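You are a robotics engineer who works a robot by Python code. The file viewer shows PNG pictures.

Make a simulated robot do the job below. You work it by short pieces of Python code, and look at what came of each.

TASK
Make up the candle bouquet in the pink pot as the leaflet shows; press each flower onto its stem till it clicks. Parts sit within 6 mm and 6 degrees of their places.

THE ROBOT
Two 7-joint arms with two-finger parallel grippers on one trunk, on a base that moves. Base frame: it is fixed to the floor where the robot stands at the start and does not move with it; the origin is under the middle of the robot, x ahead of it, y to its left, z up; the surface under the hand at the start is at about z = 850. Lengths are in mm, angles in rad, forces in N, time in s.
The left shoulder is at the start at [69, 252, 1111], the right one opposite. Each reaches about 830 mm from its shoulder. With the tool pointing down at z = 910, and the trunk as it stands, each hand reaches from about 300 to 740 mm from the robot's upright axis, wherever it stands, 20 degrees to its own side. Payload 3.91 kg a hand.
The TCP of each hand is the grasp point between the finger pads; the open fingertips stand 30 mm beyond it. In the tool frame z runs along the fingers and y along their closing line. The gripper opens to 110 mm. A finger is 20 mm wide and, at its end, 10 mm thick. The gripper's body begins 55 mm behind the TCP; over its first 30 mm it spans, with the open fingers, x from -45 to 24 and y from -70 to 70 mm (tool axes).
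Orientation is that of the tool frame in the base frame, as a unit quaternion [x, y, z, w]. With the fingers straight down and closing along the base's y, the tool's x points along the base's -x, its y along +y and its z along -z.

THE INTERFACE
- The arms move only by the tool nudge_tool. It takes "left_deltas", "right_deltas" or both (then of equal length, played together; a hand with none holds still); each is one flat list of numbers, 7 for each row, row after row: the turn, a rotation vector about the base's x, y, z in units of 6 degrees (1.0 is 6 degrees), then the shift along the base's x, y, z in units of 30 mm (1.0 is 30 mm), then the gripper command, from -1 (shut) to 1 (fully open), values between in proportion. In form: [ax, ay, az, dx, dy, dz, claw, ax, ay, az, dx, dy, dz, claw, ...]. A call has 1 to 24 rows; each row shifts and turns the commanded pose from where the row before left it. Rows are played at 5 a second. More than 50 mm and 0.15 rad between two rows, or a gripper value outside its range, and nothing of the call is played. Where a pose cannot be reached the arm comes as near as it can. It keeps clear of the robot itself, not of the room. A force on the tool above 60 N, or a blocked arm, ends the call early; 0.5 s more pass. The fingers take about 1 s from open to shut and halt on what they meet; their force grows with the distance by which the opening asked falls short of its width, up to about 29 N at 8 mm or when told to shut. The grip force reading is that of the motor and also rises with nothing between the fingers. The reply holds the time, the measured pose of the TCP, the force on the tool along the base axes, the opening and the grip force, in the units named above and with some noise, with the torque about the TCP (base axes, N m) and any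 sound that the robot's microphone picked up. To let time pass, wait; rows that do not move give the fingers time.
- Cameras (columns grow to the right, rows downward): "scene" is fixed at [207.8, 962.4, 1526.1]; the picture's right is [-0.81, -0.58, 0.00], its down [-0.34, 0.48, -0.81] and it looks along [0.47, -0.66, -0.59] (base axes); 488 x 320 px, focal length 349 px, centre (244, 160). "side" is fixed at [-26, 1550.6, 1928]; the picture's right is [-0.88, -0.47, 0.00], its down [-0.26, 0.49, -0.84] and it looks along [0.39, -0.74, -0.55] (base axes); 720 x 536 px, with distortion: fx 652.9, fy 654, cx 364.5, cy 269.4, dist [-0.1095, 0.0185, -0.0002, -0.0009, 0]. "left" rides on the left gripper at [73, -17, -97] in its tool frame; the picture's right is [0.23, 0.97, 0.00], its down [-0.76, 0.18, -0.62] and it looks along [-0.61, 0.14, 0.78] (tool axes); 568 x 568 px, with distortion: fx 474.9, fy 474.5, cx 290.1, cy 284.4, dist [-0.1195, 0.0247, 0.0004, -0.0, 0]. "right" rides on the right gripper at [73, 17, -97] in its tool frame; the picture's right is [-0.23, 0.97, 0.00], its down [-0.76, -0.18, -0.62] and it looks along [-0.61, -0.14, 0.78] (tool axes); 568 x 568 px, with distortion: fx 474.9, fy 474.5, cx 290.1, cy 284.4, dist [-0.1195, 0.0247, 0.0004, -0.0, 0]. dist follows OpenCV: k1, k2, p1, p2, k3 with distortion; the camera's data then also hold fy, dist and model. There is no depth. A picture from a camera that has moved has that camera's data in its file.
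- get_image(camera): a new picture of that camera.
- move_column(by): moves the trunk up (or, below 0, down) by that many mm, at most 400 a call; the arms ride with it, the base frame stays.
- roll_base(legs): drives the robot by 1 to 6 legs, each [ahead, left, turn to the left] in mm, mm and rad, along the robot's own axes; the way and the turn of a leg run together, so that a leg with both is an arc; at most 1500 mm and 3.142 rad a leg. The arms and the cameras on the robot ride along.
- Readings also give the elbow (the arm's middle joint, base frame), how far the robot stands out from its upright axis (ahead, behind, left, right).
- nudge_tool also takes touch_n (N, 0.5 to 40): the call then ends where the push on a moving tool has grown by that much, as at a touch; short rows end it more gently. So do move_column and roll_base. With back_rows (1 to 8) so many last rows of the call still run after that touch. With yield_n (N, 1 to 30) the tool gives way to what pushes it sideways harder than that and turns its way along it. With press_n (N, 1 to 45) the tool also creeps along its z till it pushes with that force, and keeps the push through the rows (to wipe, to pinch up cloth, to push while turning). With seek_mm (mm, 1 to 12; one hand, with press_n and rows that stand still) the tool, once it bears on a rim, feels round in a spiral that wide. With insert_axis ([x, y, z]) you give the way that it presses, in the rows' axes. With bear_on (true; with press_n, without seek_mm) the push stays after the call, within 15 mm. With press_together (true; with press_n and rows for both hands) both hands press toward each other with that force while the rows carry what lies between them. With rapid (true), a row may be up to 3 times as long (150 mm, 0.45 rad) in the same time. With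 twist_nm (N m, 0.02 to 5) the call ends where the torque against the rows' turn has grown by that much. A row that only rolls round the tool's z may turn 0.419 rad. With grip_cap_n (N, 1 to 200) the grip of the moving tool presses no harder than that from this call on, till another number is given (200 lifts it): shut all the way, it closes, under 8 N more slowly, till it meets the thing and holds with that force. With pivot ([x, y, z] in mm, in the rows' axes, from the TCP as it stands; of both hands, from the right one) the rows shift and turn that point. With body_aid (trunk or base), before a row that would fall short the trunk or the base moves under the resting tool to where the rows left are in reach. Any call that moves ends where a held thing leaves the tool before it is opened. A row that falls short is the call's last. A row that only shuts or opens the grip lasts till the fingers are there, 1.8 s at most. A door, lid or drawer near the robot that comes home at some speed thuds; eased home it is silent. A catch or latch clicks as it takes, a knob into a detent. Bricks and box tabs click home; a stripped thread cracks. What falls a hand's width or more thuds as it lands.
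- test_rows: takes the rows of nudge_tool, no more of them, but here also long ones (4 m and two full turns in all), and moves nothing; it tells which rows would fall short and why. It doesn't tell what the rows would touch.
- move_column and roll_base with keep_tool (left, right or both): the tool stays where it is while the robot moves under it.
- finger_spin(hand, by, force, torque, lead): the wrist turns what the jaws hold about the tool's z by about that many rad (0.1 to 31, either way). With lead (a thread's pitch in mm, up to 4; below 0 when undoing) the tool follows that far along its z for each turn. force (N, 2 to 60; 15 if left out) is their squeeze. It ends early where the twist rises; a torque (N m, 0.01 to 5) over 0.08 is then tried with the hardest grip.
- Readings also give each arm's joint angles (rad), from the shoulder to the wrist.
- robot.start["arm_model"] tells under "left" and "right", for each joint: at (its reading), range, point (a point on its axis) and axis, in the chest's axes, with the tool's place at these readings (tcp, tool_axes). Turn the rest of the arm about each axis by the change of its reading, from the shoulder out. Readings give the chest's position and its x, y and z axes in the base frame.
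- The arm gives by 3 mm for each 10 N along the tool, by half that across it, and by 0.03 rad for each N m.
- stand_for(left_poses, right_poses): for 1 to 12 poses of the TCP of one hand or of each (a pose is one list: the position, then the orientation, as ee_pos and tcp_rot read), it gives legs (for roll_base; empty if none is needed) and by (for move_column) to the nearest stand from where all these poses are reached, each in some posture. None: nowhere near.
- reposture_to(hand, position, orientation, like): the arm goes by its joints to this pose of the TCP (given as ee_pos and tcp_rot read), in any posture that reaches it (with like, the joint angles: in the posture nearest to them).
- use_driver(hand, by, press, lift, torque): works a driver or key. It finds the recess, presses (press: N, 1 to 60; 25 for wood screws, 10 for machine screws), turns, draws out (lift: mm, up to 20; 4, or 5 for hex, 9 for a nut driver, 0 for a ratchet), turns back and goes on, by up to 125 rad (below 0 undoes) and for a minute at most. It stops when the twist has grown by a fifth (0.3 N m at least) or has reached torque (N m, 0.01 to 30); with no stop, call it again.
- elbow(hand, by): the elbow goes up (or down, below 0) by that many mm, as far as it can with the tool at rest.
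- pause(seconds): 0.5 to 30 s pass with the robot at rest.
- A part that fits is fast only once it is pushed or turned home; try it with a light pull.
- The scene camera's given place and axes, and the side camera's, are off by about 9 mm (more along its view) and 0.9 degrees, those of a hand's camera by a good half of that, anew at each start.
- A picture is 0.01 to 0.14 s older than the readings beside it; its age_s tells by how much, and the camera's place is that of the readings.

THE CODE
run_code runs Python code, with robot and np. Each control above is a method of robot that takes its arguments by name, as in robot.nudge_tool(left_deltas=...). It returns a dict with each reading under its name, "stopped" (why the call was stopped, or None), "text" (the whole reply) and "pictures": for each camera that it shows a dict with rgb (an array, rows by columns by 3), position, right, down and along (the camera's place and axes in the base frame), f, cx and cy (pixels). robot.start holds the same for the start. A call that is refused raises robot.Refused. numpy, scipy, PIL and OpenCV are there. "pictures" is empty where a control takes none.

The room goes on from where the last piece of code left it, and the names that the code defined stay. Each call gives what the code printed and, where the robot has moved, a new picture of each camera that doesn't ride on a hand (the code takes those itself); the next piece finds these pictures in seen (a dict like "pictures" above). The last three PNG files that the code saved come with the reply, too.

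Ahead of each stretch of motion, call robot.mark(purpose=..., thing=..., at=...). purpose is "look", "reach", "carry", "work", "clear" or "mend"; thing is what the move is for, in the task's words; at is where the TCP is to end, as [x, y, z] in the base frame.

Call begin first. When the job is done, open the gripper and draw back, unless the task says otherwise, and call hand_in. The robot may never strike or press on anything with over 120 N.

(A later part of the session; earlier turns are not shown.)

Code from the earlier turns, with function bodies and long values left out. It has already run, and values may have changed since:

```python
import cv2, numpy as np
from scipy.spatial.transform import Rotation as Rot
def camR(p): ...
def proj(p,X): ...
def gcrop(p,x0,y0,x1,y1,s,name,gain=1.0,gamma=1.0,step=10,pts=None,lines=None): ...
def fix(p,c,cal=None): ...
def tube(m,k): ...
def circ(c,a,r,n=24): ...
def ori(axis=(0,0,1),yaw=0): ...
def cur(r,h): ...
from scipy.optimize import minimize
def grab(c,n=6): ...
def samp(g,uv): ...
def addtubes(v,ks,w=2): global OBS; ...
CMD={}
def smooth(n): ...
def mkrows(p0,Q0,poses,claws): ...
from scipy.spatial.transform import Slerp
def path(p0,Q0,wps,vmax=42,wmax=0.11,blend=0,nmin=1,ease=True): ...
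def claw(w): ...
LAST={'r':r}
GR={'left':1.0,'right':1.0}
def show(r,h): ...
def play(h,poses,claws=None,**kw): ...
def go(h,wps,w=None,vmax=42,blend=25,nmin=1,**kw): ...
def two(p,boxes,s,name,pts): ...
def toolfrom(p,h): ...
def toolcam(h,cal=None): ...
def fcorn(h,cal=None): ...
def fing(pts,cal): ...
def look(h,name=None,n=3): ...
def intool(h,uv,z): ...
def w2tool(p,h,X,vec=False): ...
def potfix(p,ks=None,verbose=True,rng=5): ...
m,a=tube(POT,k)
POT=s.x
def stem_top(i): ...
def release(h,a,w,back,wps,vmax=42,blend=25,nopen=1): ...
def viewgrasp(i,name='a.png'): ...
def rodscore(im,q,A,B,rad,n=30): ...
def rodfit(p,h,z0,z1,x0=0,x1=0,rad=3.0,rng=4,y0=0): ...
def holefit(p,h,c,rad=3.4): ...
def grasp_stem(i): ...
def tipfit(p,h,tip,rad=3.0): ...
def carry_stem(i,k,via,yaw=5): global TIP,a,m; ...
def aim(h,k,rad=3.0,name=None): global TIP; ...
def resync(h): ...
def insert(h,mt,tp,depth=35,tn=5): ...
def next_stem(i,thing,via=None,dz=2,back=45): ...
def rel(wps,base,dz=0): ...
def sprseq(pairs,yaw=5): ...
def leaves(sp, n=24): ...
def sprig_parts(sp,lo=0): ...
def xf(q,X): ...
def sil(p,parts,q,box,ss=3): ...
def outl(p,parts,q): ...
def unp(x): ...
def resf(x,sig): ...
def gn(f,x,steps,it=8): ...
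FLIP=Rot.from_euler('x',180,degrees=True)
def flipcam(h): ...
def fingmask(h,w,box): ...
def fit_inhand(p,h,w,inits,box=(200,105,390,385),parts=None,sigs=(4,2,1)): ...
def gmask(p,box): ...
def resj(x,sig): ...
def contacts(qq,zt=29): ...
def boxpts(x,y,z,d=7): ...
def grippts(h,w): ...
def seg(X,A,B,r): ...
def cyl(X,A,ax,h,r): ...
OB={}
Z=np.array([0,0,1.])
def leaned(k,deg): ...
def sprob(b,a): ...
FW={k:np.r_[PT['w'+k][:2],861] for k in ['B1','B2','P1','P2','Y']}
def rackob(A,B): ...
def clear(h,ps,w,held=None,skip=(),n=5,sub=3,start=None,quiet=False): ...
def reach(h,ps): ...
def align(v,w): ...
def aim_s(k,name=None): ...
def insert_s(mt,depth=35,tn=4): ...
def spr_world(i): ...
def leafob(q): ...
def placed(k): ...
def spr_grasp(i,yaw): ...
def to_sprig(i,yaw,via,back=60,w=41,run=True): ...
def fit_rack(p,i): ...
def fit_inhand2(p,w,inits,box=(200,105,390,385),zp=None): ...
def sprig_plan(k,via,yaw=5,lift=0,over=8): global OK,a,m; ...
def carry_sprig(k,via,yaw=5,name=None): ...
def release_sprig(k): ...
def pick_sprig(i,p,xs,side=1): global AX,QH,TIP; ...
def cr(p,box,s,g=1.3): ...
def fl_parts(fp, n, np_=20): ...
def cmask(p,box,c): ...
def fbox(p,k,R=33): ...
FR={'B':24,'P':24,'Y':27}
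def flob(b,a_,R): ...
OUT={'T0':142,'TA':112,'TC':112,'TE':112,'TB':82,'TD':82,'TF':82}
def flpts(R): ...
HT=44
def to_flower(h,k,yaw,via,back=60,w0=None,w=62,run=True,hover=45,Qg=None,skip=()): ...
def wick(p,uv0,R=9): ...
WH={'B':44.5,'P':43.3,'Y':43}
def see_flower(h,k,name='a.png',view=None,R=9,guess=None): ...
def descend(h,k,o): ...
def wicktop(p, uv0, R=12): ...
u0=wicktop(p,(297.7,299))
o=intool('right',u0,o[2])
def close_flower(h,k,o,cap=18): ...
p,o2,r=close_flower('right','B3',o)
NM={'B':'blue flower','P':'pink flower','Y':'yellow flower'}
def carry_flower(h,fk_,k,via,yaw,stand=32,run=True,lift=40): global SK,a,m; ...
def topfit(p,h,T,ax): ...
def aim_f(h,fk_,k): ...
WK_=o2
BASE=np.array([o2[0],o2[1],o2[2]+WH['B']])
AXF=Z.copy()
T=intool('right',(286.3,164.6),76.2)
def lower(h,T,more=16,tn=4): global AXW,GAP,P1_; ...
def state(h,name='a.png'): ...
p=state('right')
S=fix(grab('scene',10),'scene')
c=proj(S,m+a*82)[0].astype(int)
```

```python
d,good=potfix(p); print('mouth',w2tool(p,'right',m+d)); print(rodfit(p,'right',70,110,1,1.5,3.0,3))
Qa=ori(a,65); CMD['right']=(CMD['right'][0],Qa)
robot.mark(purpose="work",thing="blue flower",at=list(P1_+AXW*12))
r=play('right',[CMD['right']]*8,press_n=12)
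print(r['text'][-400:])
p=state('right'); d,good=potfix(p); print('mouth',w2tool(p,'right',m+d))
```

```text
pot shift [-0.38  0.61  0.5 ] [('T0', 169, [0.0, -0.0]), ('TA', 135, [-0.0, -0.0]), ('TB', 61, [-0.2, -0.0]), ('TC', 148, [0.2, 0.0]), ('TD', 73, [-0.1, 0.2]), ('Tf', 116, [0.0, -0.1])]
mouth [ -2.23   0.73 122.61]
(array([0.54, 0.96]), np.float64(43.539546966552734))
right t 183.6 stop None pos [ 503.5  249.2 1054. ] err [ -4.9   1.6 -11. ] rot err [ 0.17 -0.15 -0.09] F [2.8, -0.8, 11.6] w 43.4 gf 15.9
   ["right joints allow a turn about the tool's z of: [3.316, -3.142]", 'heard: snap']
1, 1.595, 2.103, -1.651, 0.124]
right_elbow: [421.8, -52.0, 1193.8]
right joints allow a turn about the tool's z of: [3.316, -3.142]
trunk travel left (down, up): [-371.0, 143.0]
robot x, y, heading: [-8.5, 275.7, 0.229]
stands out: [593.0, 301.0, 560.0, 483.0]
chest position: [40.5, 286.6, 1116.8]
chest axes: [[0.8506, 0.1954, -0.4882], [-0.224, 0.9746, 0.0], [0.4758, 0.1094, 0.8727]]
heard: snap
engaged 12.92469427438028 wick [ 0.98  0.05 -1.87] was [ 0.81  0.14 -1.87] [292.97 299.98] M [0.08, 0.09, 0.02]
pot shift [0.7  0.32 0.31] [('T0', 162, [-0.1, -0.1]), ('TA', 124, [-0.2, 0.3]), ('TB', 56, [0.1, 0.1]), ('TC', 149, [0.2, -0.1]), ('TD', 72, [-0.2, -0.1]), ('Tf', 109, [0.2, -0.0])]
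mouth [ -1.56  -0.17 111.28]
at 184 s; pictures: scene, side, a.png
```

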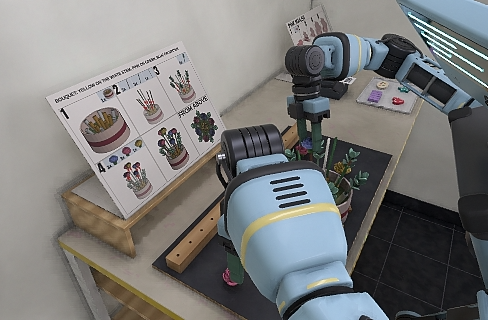

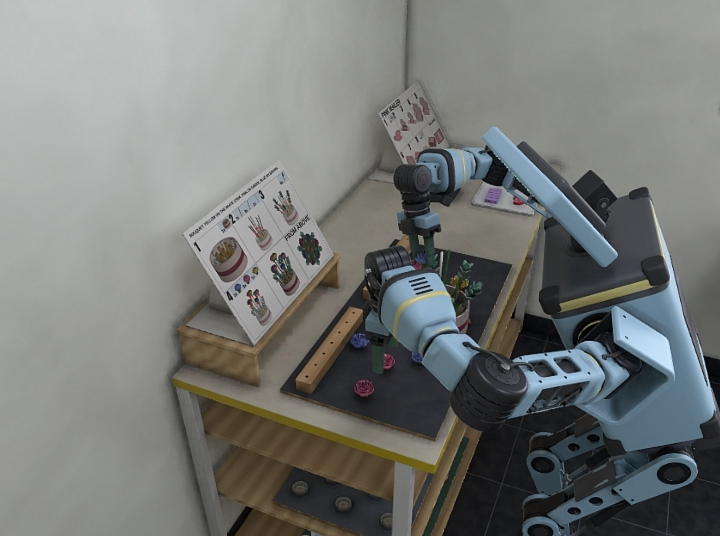

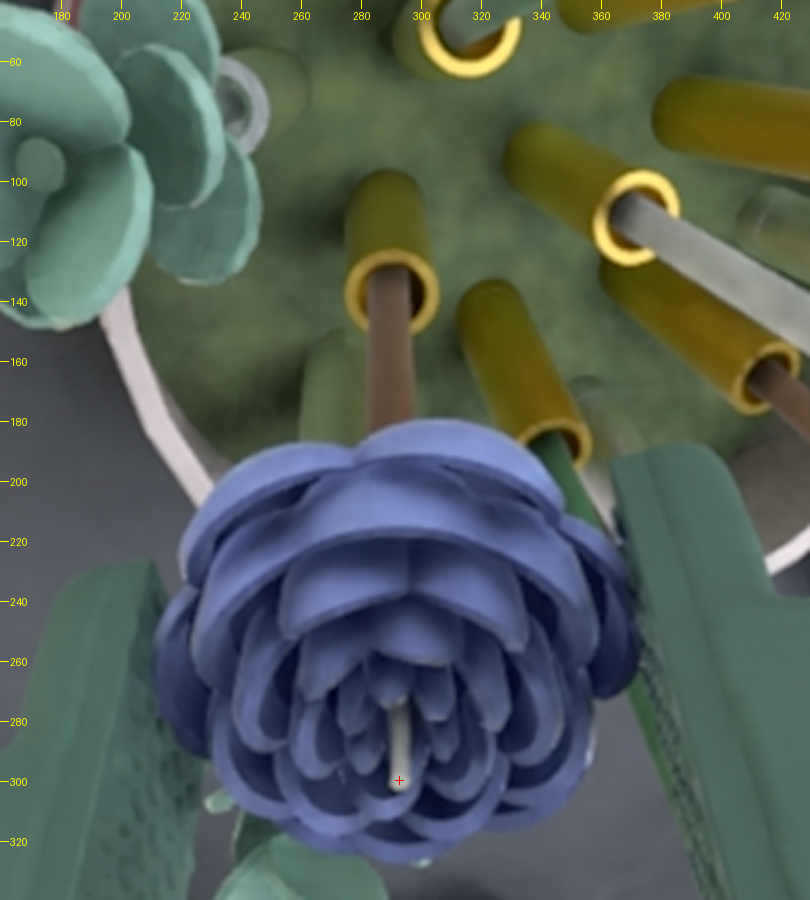

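```python
def let_go(h,fk_,k,F=12):
    P,Q=CMD[h]; ax=Q.apply(AXF); CMD[h]=(P+ax*0.3*F,Q)
    robot.mark(purpose="clear",thing=NM[fk_[0]],at=list(P-ax*50))
    play(h,[(P,Q),(P,Q)],[-1,claw(2*FR[fk_[0]]+6)])
    p=look(h,None,4); q=toolcam(h); u=wicktop(p,proj(q,WK_)[0],16); print('after release wick',intool(h,u,WK_[2]),'was',WK_)
    gcrop(p,160,40,430,340,3,'c.png',1.3,.75,step=20,pts=[u])
    OB['on'+k]=flob(m+tube(POT,k)[1]*(OUT[k]-13),leaned(k,1)[1],FR[fk_[0]]-1)
let_go('right','B3','TD')
r=to_flower('right','P3',5,[(570,150,1090,.4)],back=50,skip=['onTD'])
if r: p,o=see_flower('right','P3',view='right8')
```

```text
right t 184.3 stop None pos [ 503.5  248.6 1050.8] err [ 0.  -0.6 -3.2] rot err [0.03 0.16 0.01] F [-0.6, 1.1, -1.0] w 54.5 gf 0.0
   ["right joints allow a turn about the tool's z of: [3.316, -3.142]"]
after release wick [-3.03 -0.68 -1.87] was [ 0.81  0.14 -1.87]
clear [('finger-spTc', 22.9, 0), ('finger-stemT0', 23.4, 0), ('finger-stemTD', 24.4, 0)]
clear [('finger-onTD', 21.4, 0), ('finger-fP3', 23.0, 10), ('finger-spTc', 47.9, 0)]
clear [('finger-fP3', 7.1, 0), ('finger-rackR', 38.6, 0), ('body-fP3', 54.0, 0)]
reach 15 ok
right t 187.5 stop None pos [598.1  78.7 948. ] err [ 1.29 -0.64 -2.  ] rot err [ 0.22  0.24 -0.07] F [0.3, -0.2, -0.6] w 62.4 gf 0.0
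   ["right joints allow a turn about the tool's z of: [2.269, -3.84]"]
wick pred [ 0.48  0.37 43.77] seen [ 0.89  1.52 43.77] [295.47 207.13]
at 188 s; pictures: scene, side, c.png, a.png
```

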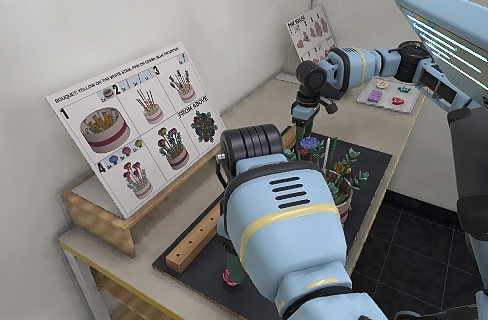

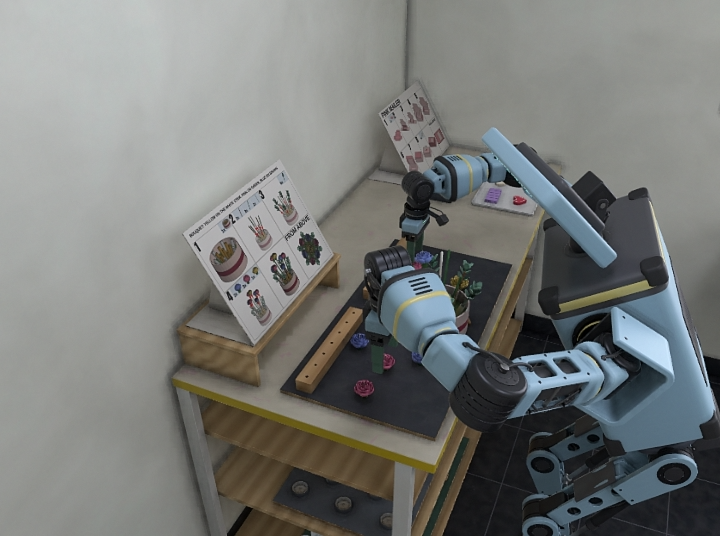

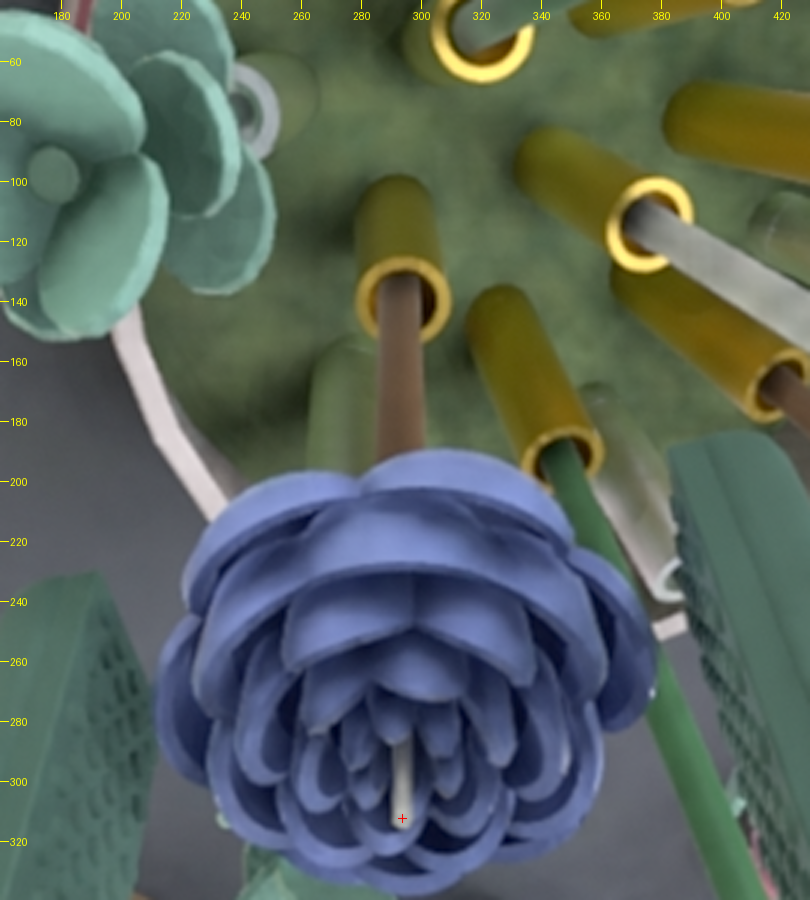

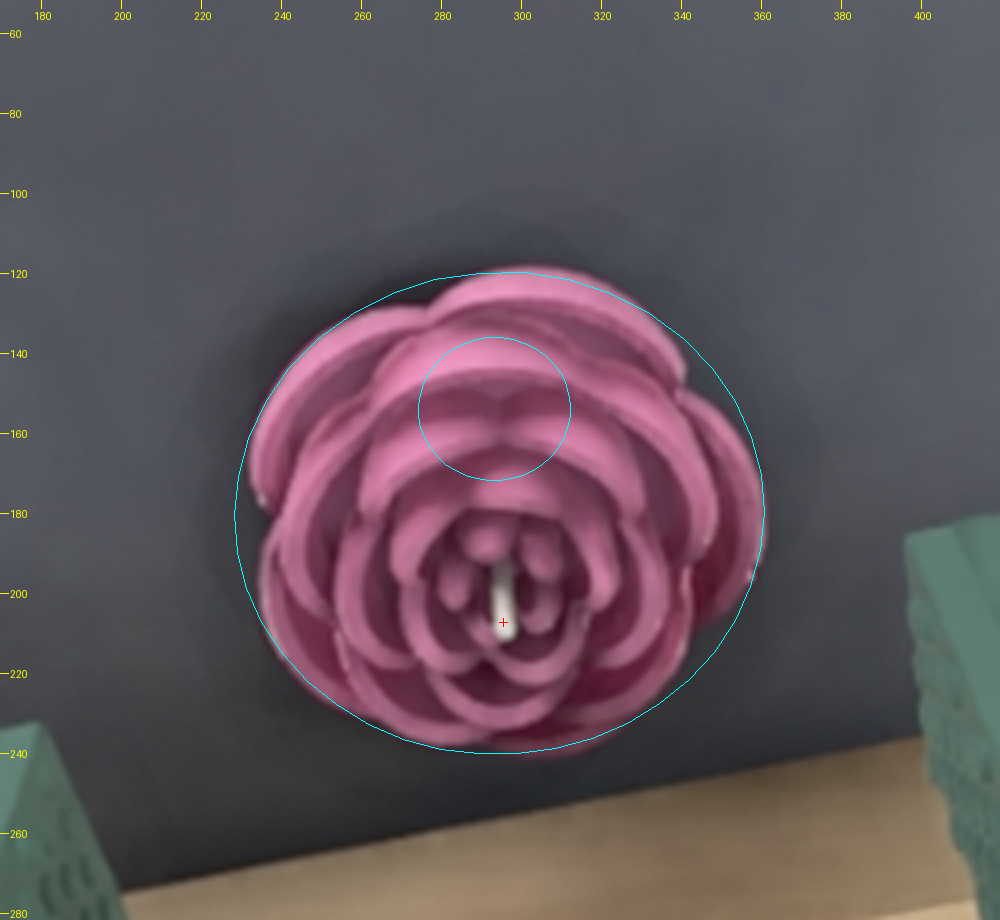

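```python
g=FW['B1']+Z*HT
for yaw in (-100,-90,-85,-75):
    for tilt in (0,8):
        Q=ori(yaw=yaw)*Rot.from_euler('y',-tilt,degrees=True)
        print(yaw,tilt,Q.apply([0,0,-1]),end=' '); clear('left',[(g,Q)],60,start=(g+Z*120,Q),sub=8,skip=['fB1'],n=4)
S=fix(grab('scene',8),'scene'); P,Q=toolfrom(grab('right',1),'right')
def boxl(x,y,z):
    c=[[a,b,d] for a in x for b in y for d in z]; E=[(0,1),(2,3),(4,5),(6,7),(0,2),(1,3),(4,6),(5,7),(0,4),(1,5),(2,6),(3,7)]
    return [proj(S,P+Q.apply([c[i],c[j]])) for i,j in E]
gcrop(S,270,45,350,160,9,'a.png',1.4,.75,lines=boxl((-45,24),(-70,70),(-85,-55))+boxl((-50,40),(-60,60),(-135,-85)))
```

```text
-100 0 [0. 0. 1.] clear [('body-spTe', -0.9, 0), ('back-spTe', 1.6, 0), ('back-spTf', 16.6, 0), ('body-spTf', 21.7, 0)]
-100 8 [0.02 0.14 0.99] clear [('body-spTe', 6.8, 0), ('back-spTe', 10.3, 0), ('back-spTf', 29.7, 0), ('body-spTf', 30.5, 0)]
-90 0 [0. 0. 1.] clear [('back-spTe', 4.8, 0), ('body-spTe', 9.7, 0), ('back-spTf', 12.2, 0), ('body-spTf', 17.4, 0)]
-90 8 [-0.    0.14  0.99] clear [('back-spTe', 17.9, 0), ('body-spTe', 18.3, 0), ('back-spTf', 25.2, 0), ('body-spTf', 26.1, 0)]
-85 0 [0. 0. 1.] clear [('back-spTf', 9.1, 0), ('back-spTe', 9.9, 0), ('body-spTf', 14.2, 0), ('body-spTe', 15.0, 0)]
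-85 8 [-0.01  0.14  0.99] clear [('back-spTf', 22.2, 0), ('body-spTf', 22.9, 0), ('back-spTe', 22.9, 0), ('body-spTe', 23.7, 0)]
-75 0 [0. 0. 1.] clear [('back-spTf', 1.7, 0), ('body-spTf', 6.4, 0), ('back-spTe', 18.7, 0), ('finger-fP1', 21.6, 0)]
-75 8 [-0.04  0.13  0.99] clear [('back-spTf', 14.4, 0), ('body-spTf', 15.0, 0), ('finger-fP1', 22.3, 0), ('back-spTe', 31.6, 0)]
at 188 s; pictures: a.png
```

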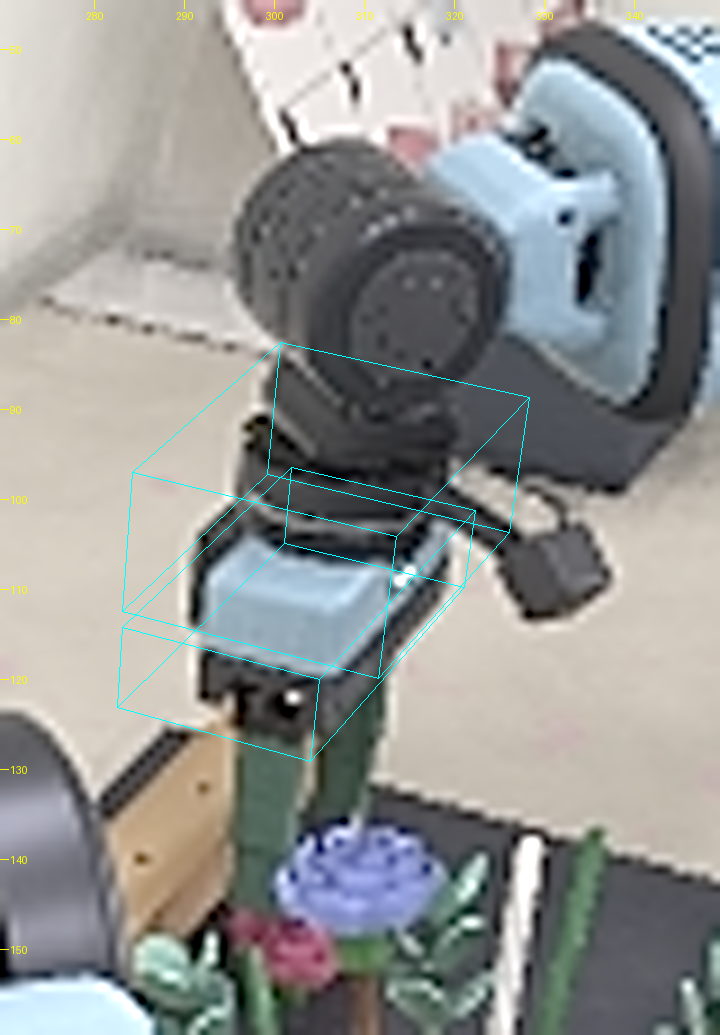

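```python
resync('left'); CMD['left']=(CMD['left'][0],cur(LAST['r'],'left')[1])
r=to_flower('left','B1',-85,[(418,500,1010,.95)],back=0)
if r: p,o=see_flower('left','B1',view='left8')
```

```text
clear [('body-spTf', 14.1, 18), ('body-spTe', 14.8, 17), ('back-spTf', 19.1, 18)]
clear [('finger-fB1', 7.1, 0), ('back-spTf', 9.1, 0), ('back-spTe', 9.9, 0)]
reach 20 ok
left t 191.8 stop None pos [418.6 439.1 949.7] err [-1.57  2.17 -0.3 ] rot err [-0.01  0.32 -0.13] F [-0.5, -0.2, 0.3] w 61.9 gf 0.1
   ["left joints allow a turn about the tool's z of: [2.618, -3.316]"]
wick pred [-1.87  1.33 45.1 ] seen [-2.78  0.14 45.1 ] [296.11 204.2 ]
at 192 s; pictures: scene, side, a.png
```

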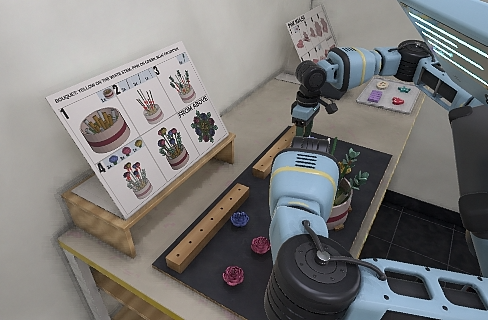

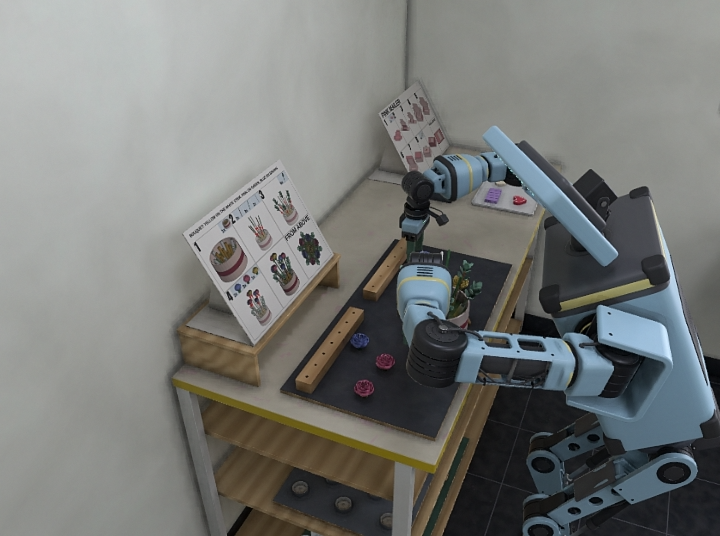

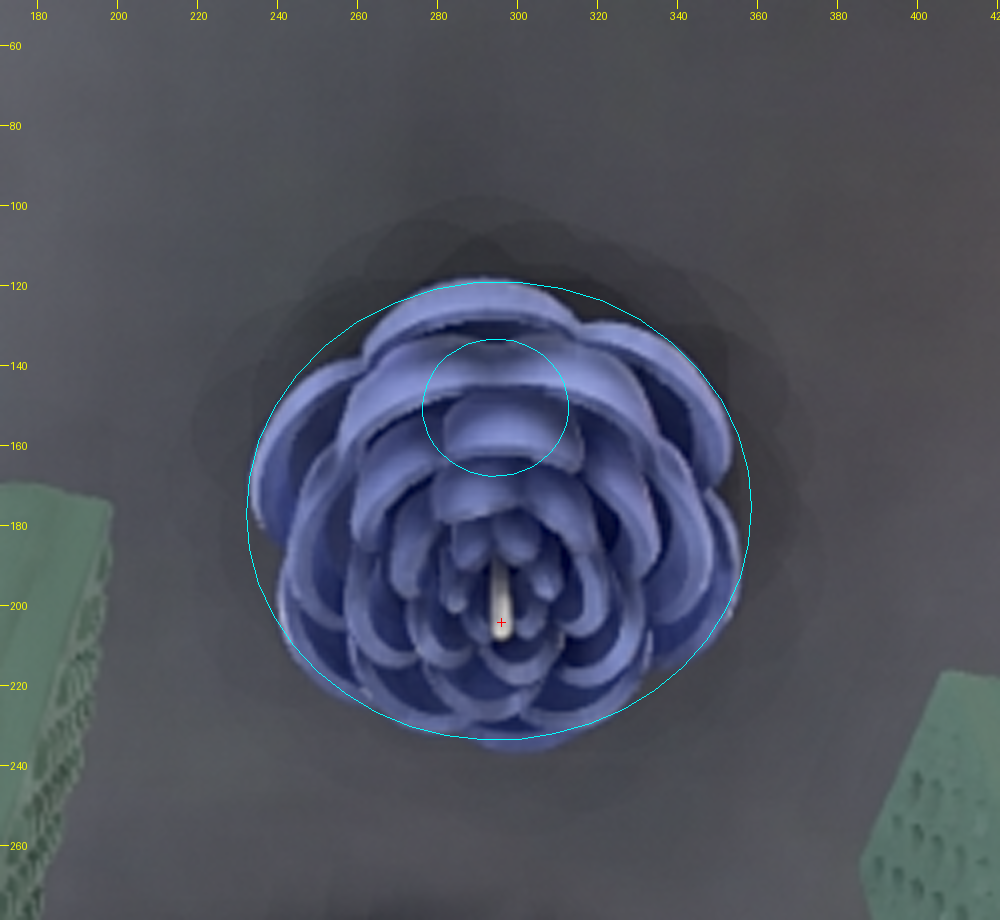

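```python
def take_flower(h,k,p,o,cap=18):
    global WK_,BASE,AXF
    o=intool(h,wicktop(p,proj(toolcam(h),o)[0]),o[2]); resync(h)
    p,o=descend(h,k,o); o=intool(h,wicktop(p,proj(toolcam(h),o)[0]),o[2]); print('before closing',o)
    p,o2,r=close_flower(h,k,o,cap)
    z=(cur(r,h)[0][2]+toolfrom(grab(h,1),h)[0][2])/2-861; print('tcp over mat',z)
    o2=intool(h,proj(toolcam(h),o2)[0],z-WH[k[0]])
    WK_=o2; BASE=np.array([o2[0],o2[1],z]); AXF=Z.copy(); print('base',BASE); return p
p=take_flower('left','B1',p,o)
carry_flower('left','B1','TB',[(415,445,990,0),(385,410,1065,.2),(365,310,1085,.7)],-55,run=False)
```

```text
left t 193.1 stop None pos [420.9 434.1 904.6] err [ 1.64 -1.46  0.05] rot err [-0.01  0.16 -0.06] F [0.0, 0.5, 1.0] w 61.9 gf 0.0
   ["left joints allow a turn about the tool's z of: [2.618, -3.316]"]
wick pred [ 2.25  0.43 -0.34] seen [ 1.37 -1.52 -0.34] [296.82 277.94]
before closing [ 0.8  -1.47 -0.34]
left t 193.7 stop None pos [419.1 435.1 903.3] err [ 1.3  -0.33 -1.25] rot err [-0.01  0.16 -0.06] F [0.3, 0.1, -0.8] w 53.2 gf 0.0
   ["left joints allow a turn about the tool's z of: [2.618, -3.316]"]
left t 194.4 stop None pos [419.2 435.1 903.3] err [ 1.4  -0.33 -1.25] rot err [-0.01  0.16 -0.06] F [-0.1, -0.4, 0.2] w 43.1 gf 15.5
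   ["left joints allow a turn about the tool's z of: [2.618, -3.316]"]
after closing wick [ 0.56  0.19 -0.34] [302.62 281.5 ]
tcp over mat 42.75093830797255
base [ 1.65 -0.12 42.75]
clear [('back-spTf', 8.0, 1), ('back-spTe', 8.5, 1), ('body-spTf', 13.0, 2), ('body-spTe', 13.7, 2)]
clear [('held-spTa', 16.6, 0), ('held-spTb', 16.6, 0), ('finger-spTb', 19.6, 0)]
reach 15 11, 12|the arm would meet the|9.0
at 194 s; pictures: scene, side, a.png, b.png
```

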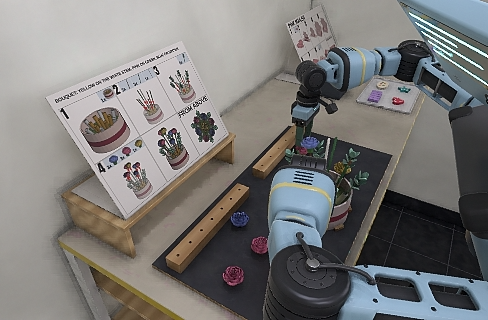

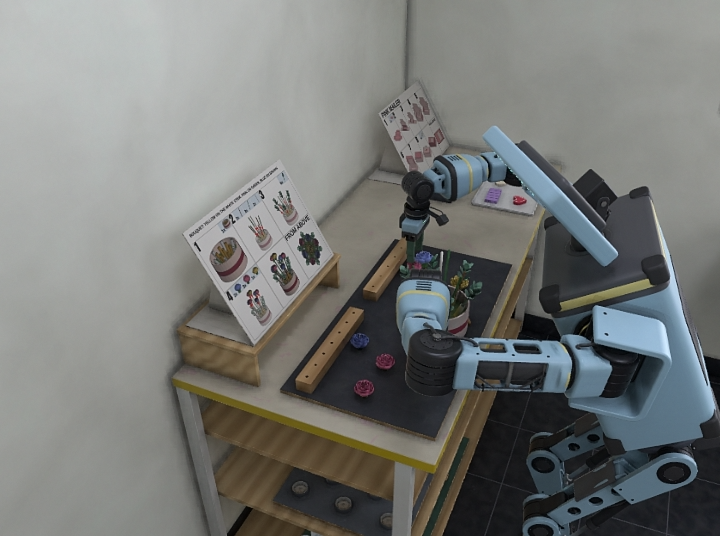

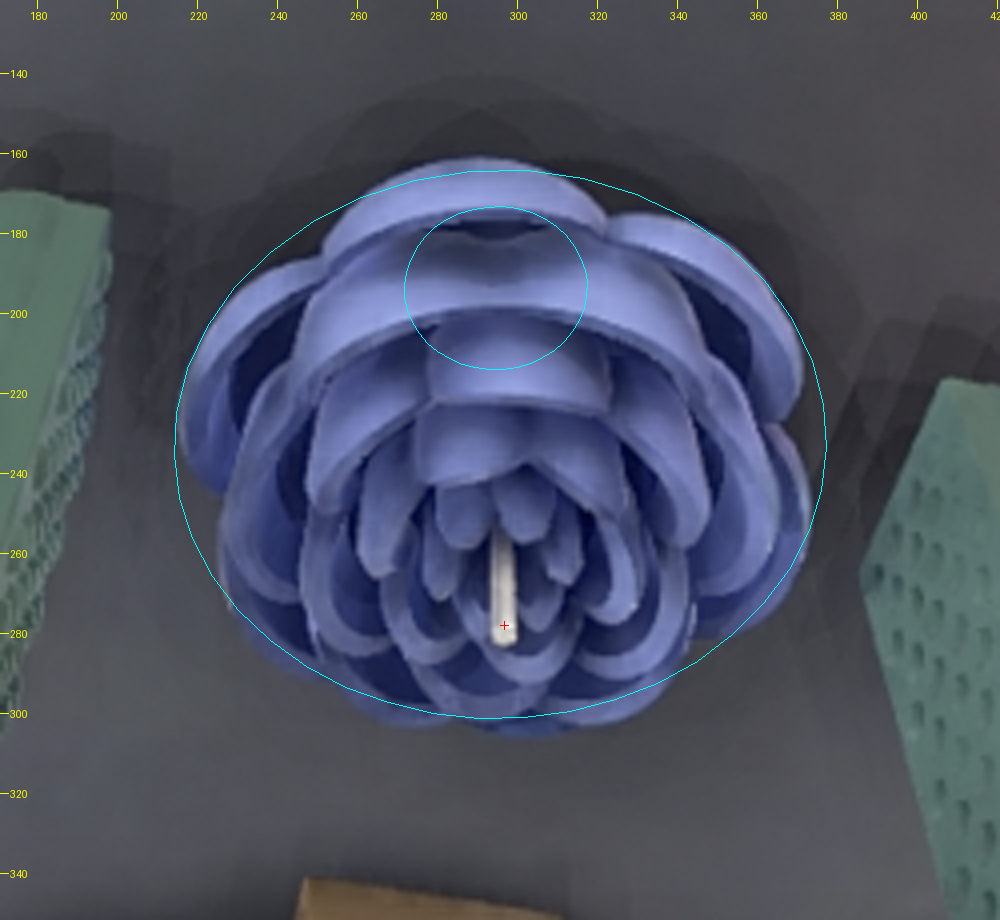

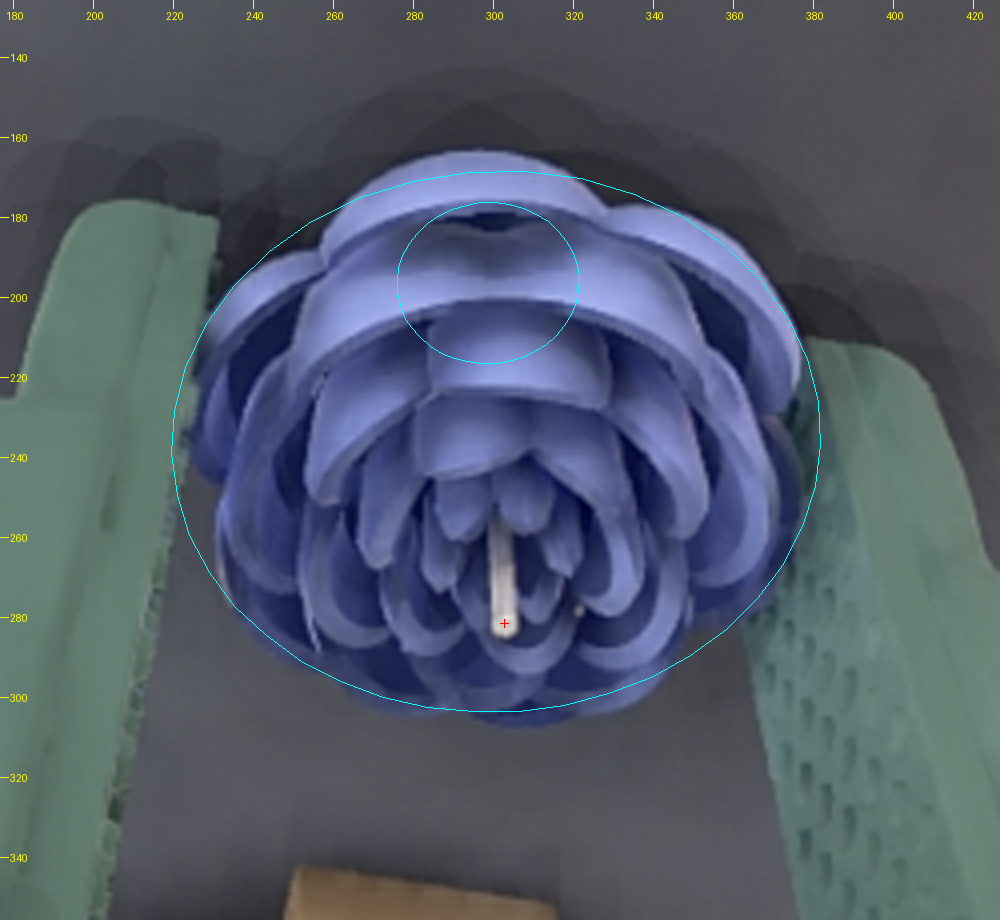

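```python
def topfit(p,h,T,ax,rng=3.0):
    q=toolcam(h); im=p['fl']; e1=np.cross([0,1.,0],ax); e1/=np.linalg.norm(e1); e2=np.cross(ax,e1)
    vd=T-q['position']; es=np.cross(ax,vd); es/=np.linalg.norm(es); ef=np.cross(es,ax); ef*=np.sign(ef@e1)
    s=max(((rodscore(im,q,T+es*y+ax*4,T+es*(y*.6)+ax*35,3.0,25),y) for y in np.arange(-rng,rng+.01,.1)))
    T1=T+es*s[1]; t=np.radians(np.linspace(135,225,11))[:,None]; ring=np.cos(t)*ef+np.sin(t)*es
    def f(x):
        c=T1+ef*x; o=proj(q,c+ring*2.5); n=proj(q,c+ring*1.6)
        return np.linalg.norm(np.stack([samp(im[...,k],o)-samp(im[...,k],n) for k in range(3)],1),axis=1).min()
    b=max((f(x),x) for x in np.arange(-rng,rng+.01,.1))
    return T1+ef*b[1],s[0]
resync('left')
if carry_flower('left','B1','TB',[(420,448,990,0),(405,410,1068,.1),(385,305,1078,.45)],-55): T,sa=aim_f('left','B1','TB')
```

```text
clear [('back-spTf', 7.4, 1), ('back-spTe', 8.0, 0), ('body-spTf', 12.6, 2), ('body-spTe', 13.3, 2)]
clear [('held-spTa', 16.6, 0), ('held-spTb', 16.6, 0), ('finger-spTb', 19.6, 0)]
reach 16 14, 15|the arm would meet the|4.0
at 194 s; pictures: scene, side
```

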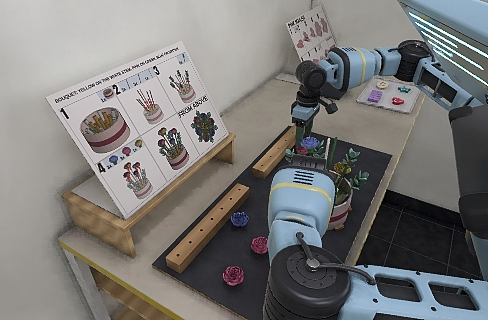

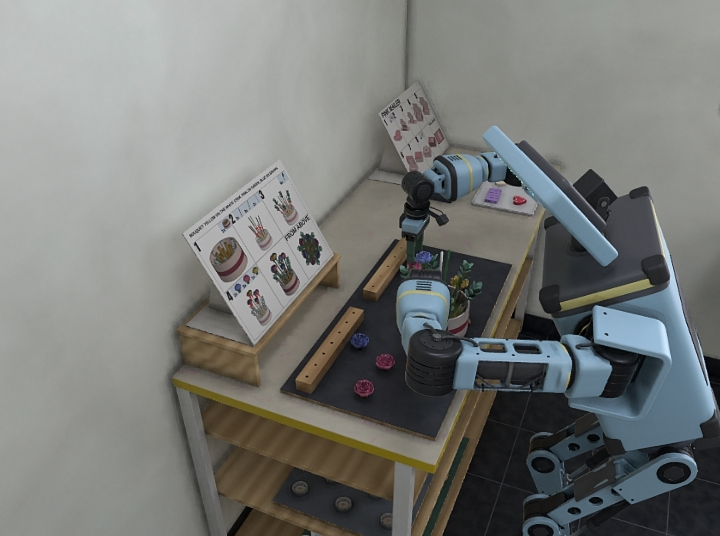

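```python
_reach=reach
def reach(h,ps):
    t=robot.test_rows(**{h+'_deltas':mkrows(*CMD[h],ps[:24] if len(ps)<=24 else ps[1::2]+[ps[-1]],[GR[h]]*99)}); print('reach',len(ps),t['text'][:230]); return 'every row' in t['text']
import io,contextlib
for via in ([(420,448,990,0),(405,410,1068,.1),(385,305,1078,.45)],[(420,448,990,0),(405,400,1072,.1),(380,310,1072,.3),(380,255,1060,.7)]):
  for yaw,stand in ((-55,27),(-45,32),(-65,32)):
    buf=io.StringIO()
    with contextlib.redirect_stdout(buf): carry_flower('left','B1','TB',via,yaw,stand=stand,run=False)
    print(yaw,stand,buf.getvalue().split('\n')[2])
print(LAST['r']['left_joint angles'],LAST['r']['left_elbow'])
```

```text
-55 27 reach 16 left hand would fall short: row 14 (row 14: the arm would meet the robot's body; short by 13.0 mm and 0.07 rad; another posture of the arm reaches the last pose; with body_aid the robot looks for a place from which the rows are in
-45 32 reach 17 left hand would fall short: row 15 (row 15: the arm would meet the robot's body; short by 6.0 mm and 0.035 rad; another posture of the arm reaches the last pose; with body_aid the robot looks for a place from which the rows are in
-65 32 reach 16 left hand would fall short: row 14 (row 14: the arm would meet the robot's body; short by 15.0 mm and 0.052 rad; another posture of the arm reaches the last pose; with body_aid the robot looks for a place from which the rows are i
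-55 27 reach 17 left hand would fall short: row 16 (row 16: the arm would meet the robot's body; short by 5.0 mm and 0.017 rad; another posture of the arm reaches the last pose; with body_aid the robot looks for a place from which the rows are in
-45 32 reach 18 left hand would fall short: row 16 (row 16: the arm would meet the robot's body; short by 5.0 mm and 0.052 rad; another posture of the arm reaches the last pose; with body_aid the robot looks for a place from which the rows are in
-65 32 reach 16 left hand would fall short: row 14 (row 14: the arm would meet the robot's body; short by 8.0 mm and 0.07 rad; another posture of the arm reaches the last pose; with body_aid the robot looks for a place from which the rows are in 
[2.18, 0.407, -1.735, 1.861, 1.628, -1.428, -0.269] [288.0, 707.3, 1136.4]
at 194 s; pictures: scene, side
```

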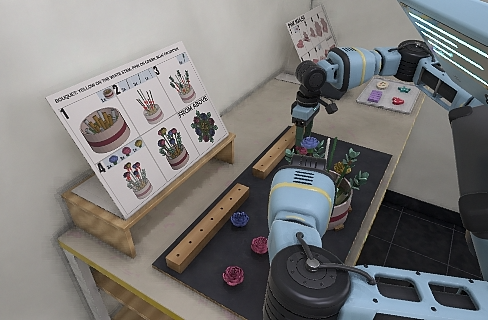

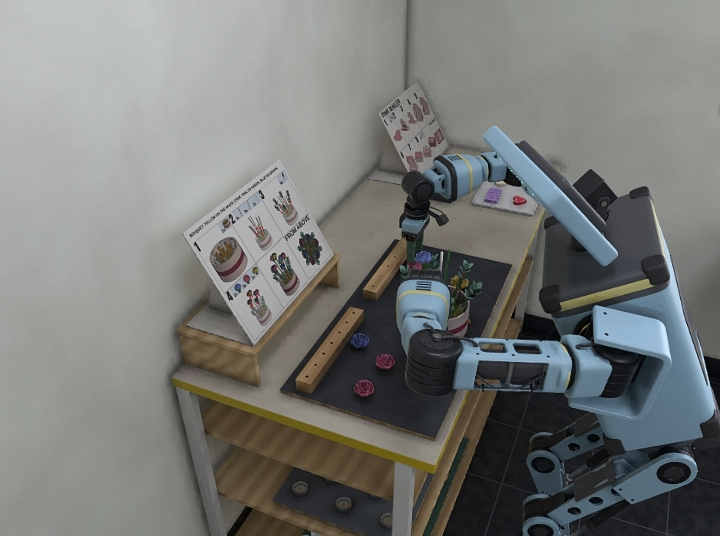

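```python
def refine(h,ps,i0,n=2):
    out=list(ps[:i0]); pp=[CMD[h]]+list(ps)
    for i in range(i0,len(ps)):
        A_,B_=pp[i],pp[i+1]; k=n if np.linalg.norm(A_[0]-B_[0])>15 or (A_[1]*B_[1].inv()).magnitude()>0.04 else 1
        for t in np.arange(1,k+1)/k: out.append((A_[0]*(1-t)+B_[0]*t,Slerp([0,1],Rot.concatenate([A_[1],B_[1]]))(t)))
    return out
def carry_flower(h,fk_,k,via,yaw,stand=32,run=True,lift=40,fine=0):
    global m,a,SK
    P,Q0=CMD[h]; m,a0=tube(POT,k); _,a=leaned(k,0.7); Q=ori(a,yaw)*align(AXF,Z); top=m+a*OUT[k]; pre=top+a*stand-Q.apply(BASE); w=[]
    for x,y,z,t in via:
        Qi=Slerp([0,1],Rot.concatenate([Q0,Q]))(t); w.append((np.array([x,y,z])-Qi.apply(BASE),Qi))
    ps=[(P+Z*z,Q0) for z in (5,18)]+path(P+Z*18,Q0,[(P+Z*lift,Q0)]+w+[(pre+a*6,Q),(pre,Q)],blend=15,vmax=40)
    if fine: ps=refine(h,ps,len(ps)-fine)
    held=BASE+align(Z,AXF).apply(FLIP.apply(flpts(FR[fk_[0]]))); OB.pop('f'+fk_,None)
    c0=clear(h,ps,46,held,n=4); c1=clear(h,[(pre-a*(stand+14),Q)],2*FR[fk_[0]]+5,held,start=(pre,Q),n=3,skip=['stem'+k],sub=5)
    ok=reach(h,ps+[(pre-a*(stand+16),Q)])
    if ok and c0>3 and c1>2 and run:
        robot.mark(purpose="carry",thing=NM[fk_[0]],at=list(pre-a*stand))
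        play(h,ps); return True
for via in ([(420,448,990,0),(405,410,1068,.1),(385,305,1078,.45)],[(420,448,990,0),(405,400,1072,.1),(380,310,1072,.3),(380,255,1060,.7)],[(420,448,990,0),(405,410,1068,.15),(378,310,1072,.7)]):
  for yaw in (-55,-45):
    buf=io.StringIO()
    with contextlib.redirect_stdout(buf): carry_flower('left','B1','TB',via,yaw,stand=30,run=False,fine=7)
    print(yaw,buf.getvalue().split('\n')[2][:150])
```

```text
-55 reach 22 left hand would fall short: row 20 (row 20: the arm would meet the robot's body; short by 7.0 mm and 0.035 rad; another posture of the arm re
-45 reach 23 left hand would fall short: row 21 (row 21: the arm would meet the robot's body; short by 4.0 mm and 0.017 rad; another posture of the arm re
-55 reach 23 left hand would fall short: row 21 (row 21: the arm would meet the robot's body; short by 4.0 mm and 0.035 rad; another posture of the arm re
-45 reach 24 every row is in reach
-55 reach 21 left hand would fall short: row 19 (row 19: the arm would meet the robot's body; short by 6.0 mm and 0.017 rad; another posture of the arm re
-45 reach 22 left hand would fall short: row 21 (row 21: the arm would meet the robot's body; short by 8.0 mm and 0.017 rad; another posture of the arm re
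at 194 s; pictures: scene, side
```

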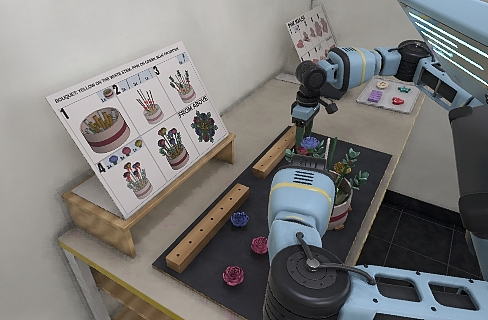

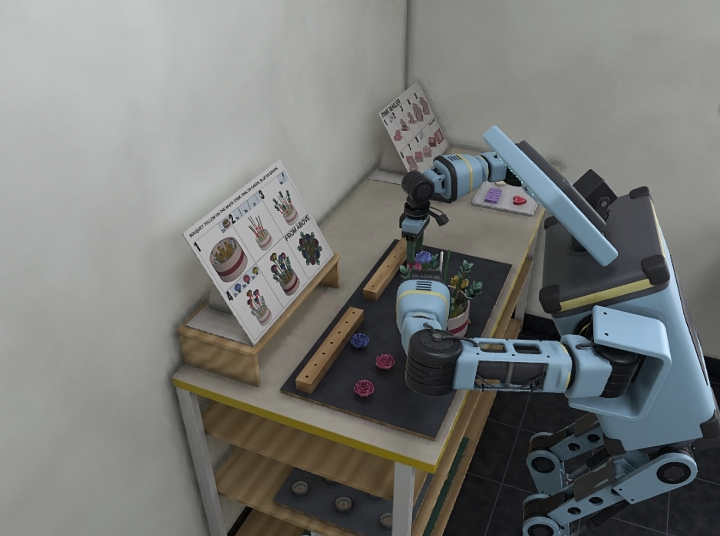

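```python
if carry_flower('left','B1','TB',[(420,448,990,0),(405,400,1072,.1),(380,310,1072,.3),(380,255,1060,.7)],-45,stand=30,fine=7):
    T,sa=aim_f('left','B1','TB'); print(LAST['r']['left_joint angles'],LAST['r']['left_elbow'])
```

```text
clear [('back-spTf', 7.4, 1), ('back-spTe', 8.0, 0), ('body-spTf', 12.6, 2), ('body-spTe', 13.2, 2)]
clear [('finger-spTb', 15.5, 0), ('held-spTa', 16.8, 0), ('held-spTb', 17.0, 0)]
reach 24 every row is in reach
left t 199.8 stop None pos [ 377.7  235.5 1094.4] err [ 0.61  2.22 -1.27] rot err [-0.28  0.81 -1.94] F [0.4, -1.1, -0.3] w 43.1 gf 15.4
   ["left joints allow a turn about the tool's z of: [0.0, -0.175]"]
pot shift [-0.44  0.16 -0.79] [('T0', 86, [0.1, 0.0]), ('TA', 134, [-0.1, -0.1]), ('TD', 72, [0.1, 0.0]), ('TE', 79, [-0.0, 0.1]), ('TF', 63, [0.0, -0.1]), ('Tb', 78, [0.0, -0.2]), ('Te', 61, [-0.1, 0.2])]
wick now [ 1.43 -0.03 -1.75] was [ 1.65 -0.12 -1.75]
top pred [-0.31 -1.24 71.68] seen [ 0.7  -2.7  71.71] 60 stem axis deg [-0.61  1.91] base [ 1.65 -0.12 42.75]
[2.621, -0.173, -1.522, 1.555, 1.876, -1.662, 0.677] [287.1, 517.5, 1274.7]
at 200 s; pictures: scene, side, a.png, b.png
```

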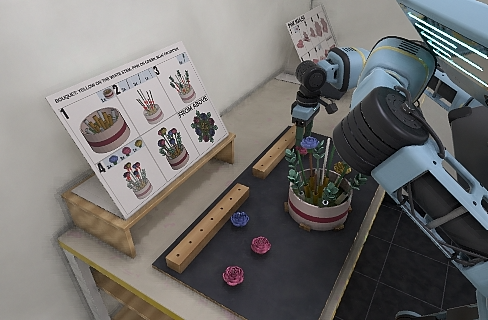

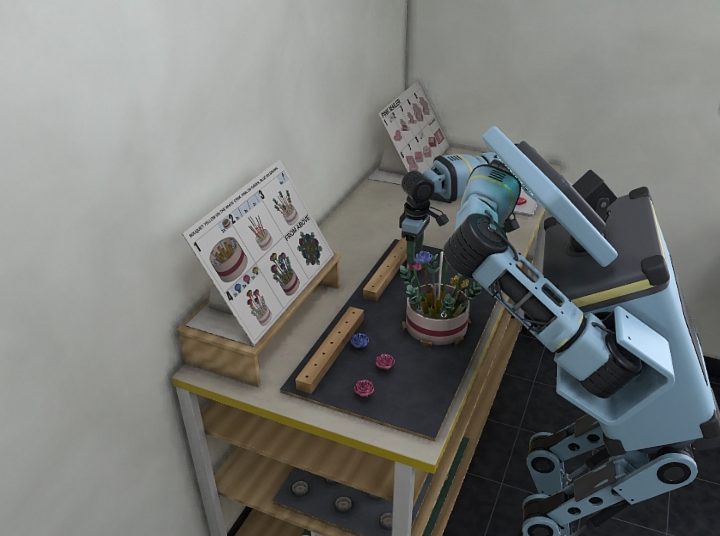

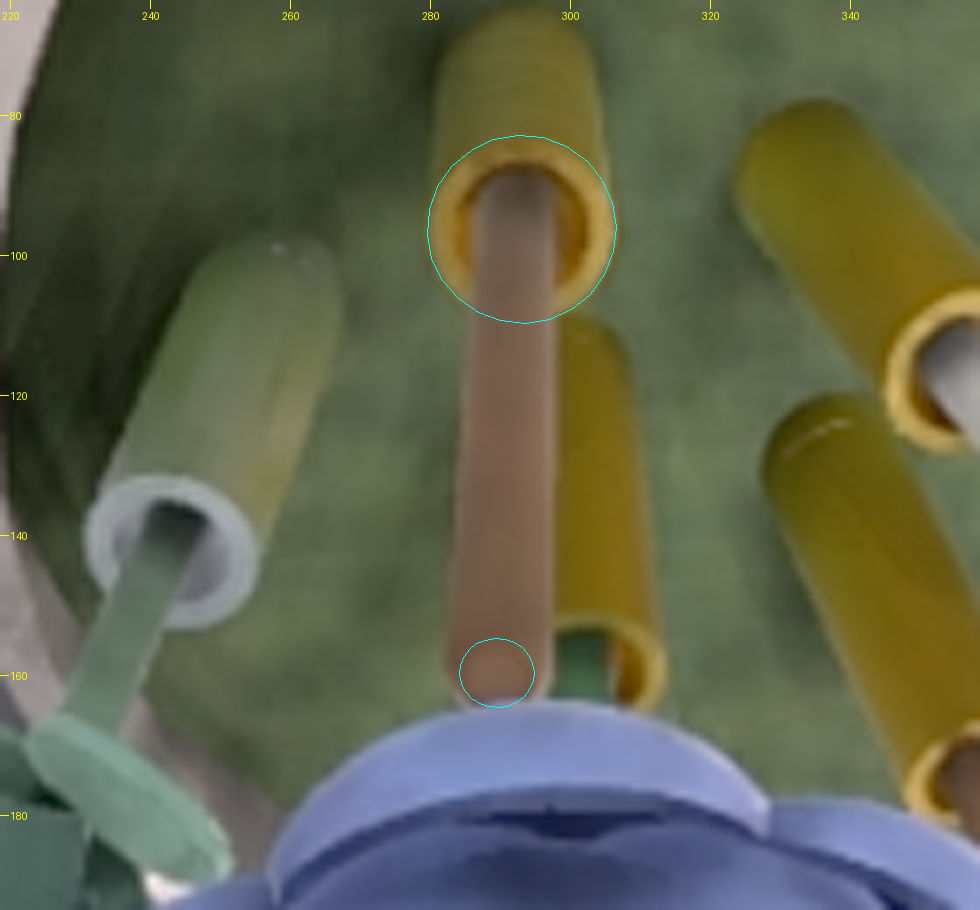

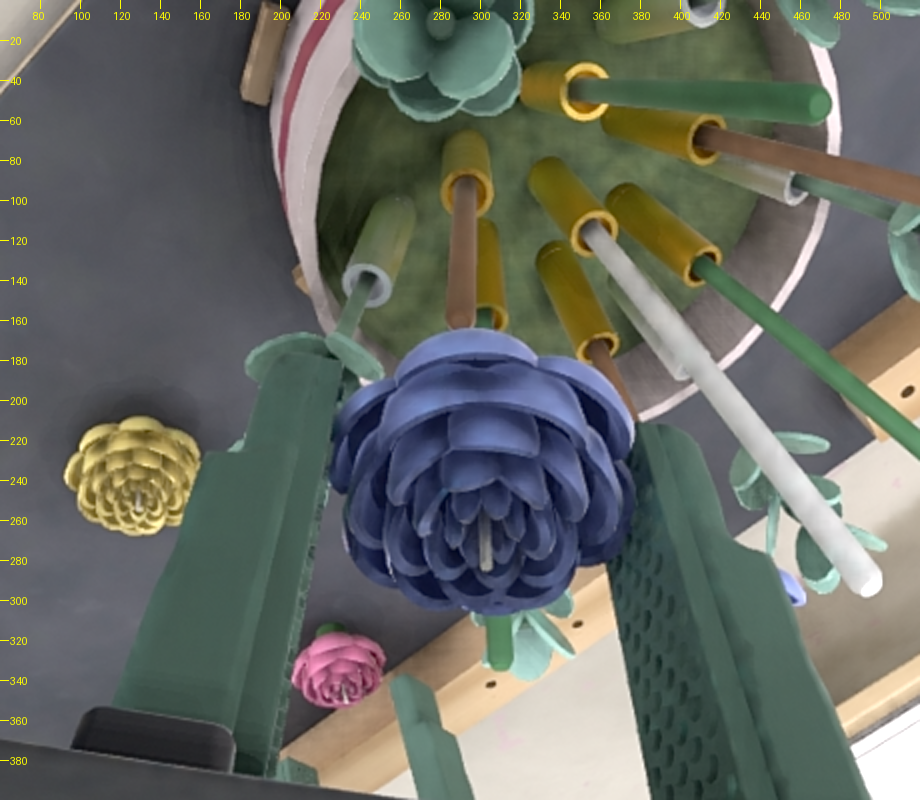

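```python
def tool2w(p,h,X):
    q=toolcam(h); M=camR(q)@camR(p).T; return p['position']+M.T@(np.array(X)-q['position'])
def near(h,k,T,stand=6):
    global TW,P1_,AXW
    p=look(h,None,5); d,_=potfix(p,verbose=False); TW=tool2w(p,h,T)-d; print('top in pot frame',TW,'nominal',m+a*OUT[k])
    P,Q=CMD[h]; r=LAST['r']; Pm,Qm=cur(r,h); gap=(T-BASE)@AXF; lat=T-BASE-gap*AXF; AXW=Q.apply(AXF); print('lat',lat,'gap',gap)
    P1_=P+Q.apply(lat)+AXW*gap
    robot.mark(purpose="work",thing="flower on its stem",at=list(P1_+AXW*13))
    play(h,[(P1_-AXW*(gap-6),Q),(P1_-AXW*(gap*0.5),Q),(P1_-AXW*(stand+3),Q),(P1_-AXW*stand,Q)])
    return again(h,k)
def again(h,k):
    p=look(h,None,5); d,_=potfix(p); T2=w2tool(p,h,TW+d); M=w2tool(p,h,m+d); sa=(M-T2)/np.linalg.norm(M-T2)
    gap=(T2-BASE)@AXF; lat=T2-BASE-gap*AXF; print('now top',T2,'lat',lat,'gap',gap,'stem axis',sa[:2]*57.3)
    q=toolcam(h); gcrop(p,200,40,400,240,5,'a.png',1.3,.7,step=20,lines=[proj(q,[T2+s,M+s]) for s in ([.7,3,0],[-.7,-3,0])]+[proj(q,circ(M,sa,7))])
    return T2
T=intool('left',(289.8,160.2),71.7); print(T)
T2=near('left','TB',T)
```

```text
[ 0.55 -2.57 71.7 ]
top in pot frame [ 390.66  245.35 1025.13] nominal [ 392.15  245.61 1025.55]
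lat [-1.1  -2.45  0.  ] gap 28.949061692027442
left t 201.0 stop None pos [ 378.9  236.8 1071.9] err [-2.44  2.44 -1.09] rot err [-0.28  0.81 -1.94] F [0.4, -0.1, 0.0] w 43.1 gf 15.7
   ["left joints allow a turn about the tool's z of: [0.175, -1.92]"]
pot shift [-0.52  0.16  0.02] [('T0', 86, [0.2, 0.1]), ('TA', 118, [-0.3, -0.5]), ('TD', 56, [-0.2, 0.1]), ('TE', 81, [0.1, 0.0]), ('Tb', 67, [0.1, -0.5]), ('Te', 56, [-0.0, 0.2])]
now top [ 0.79  0.1  49.37] lat [-0.86  0.22  0.  ] gap 6.614452425588951 stem axis [-0.47  1.81]
at 201 s; pictures: scene, side, a.png
```

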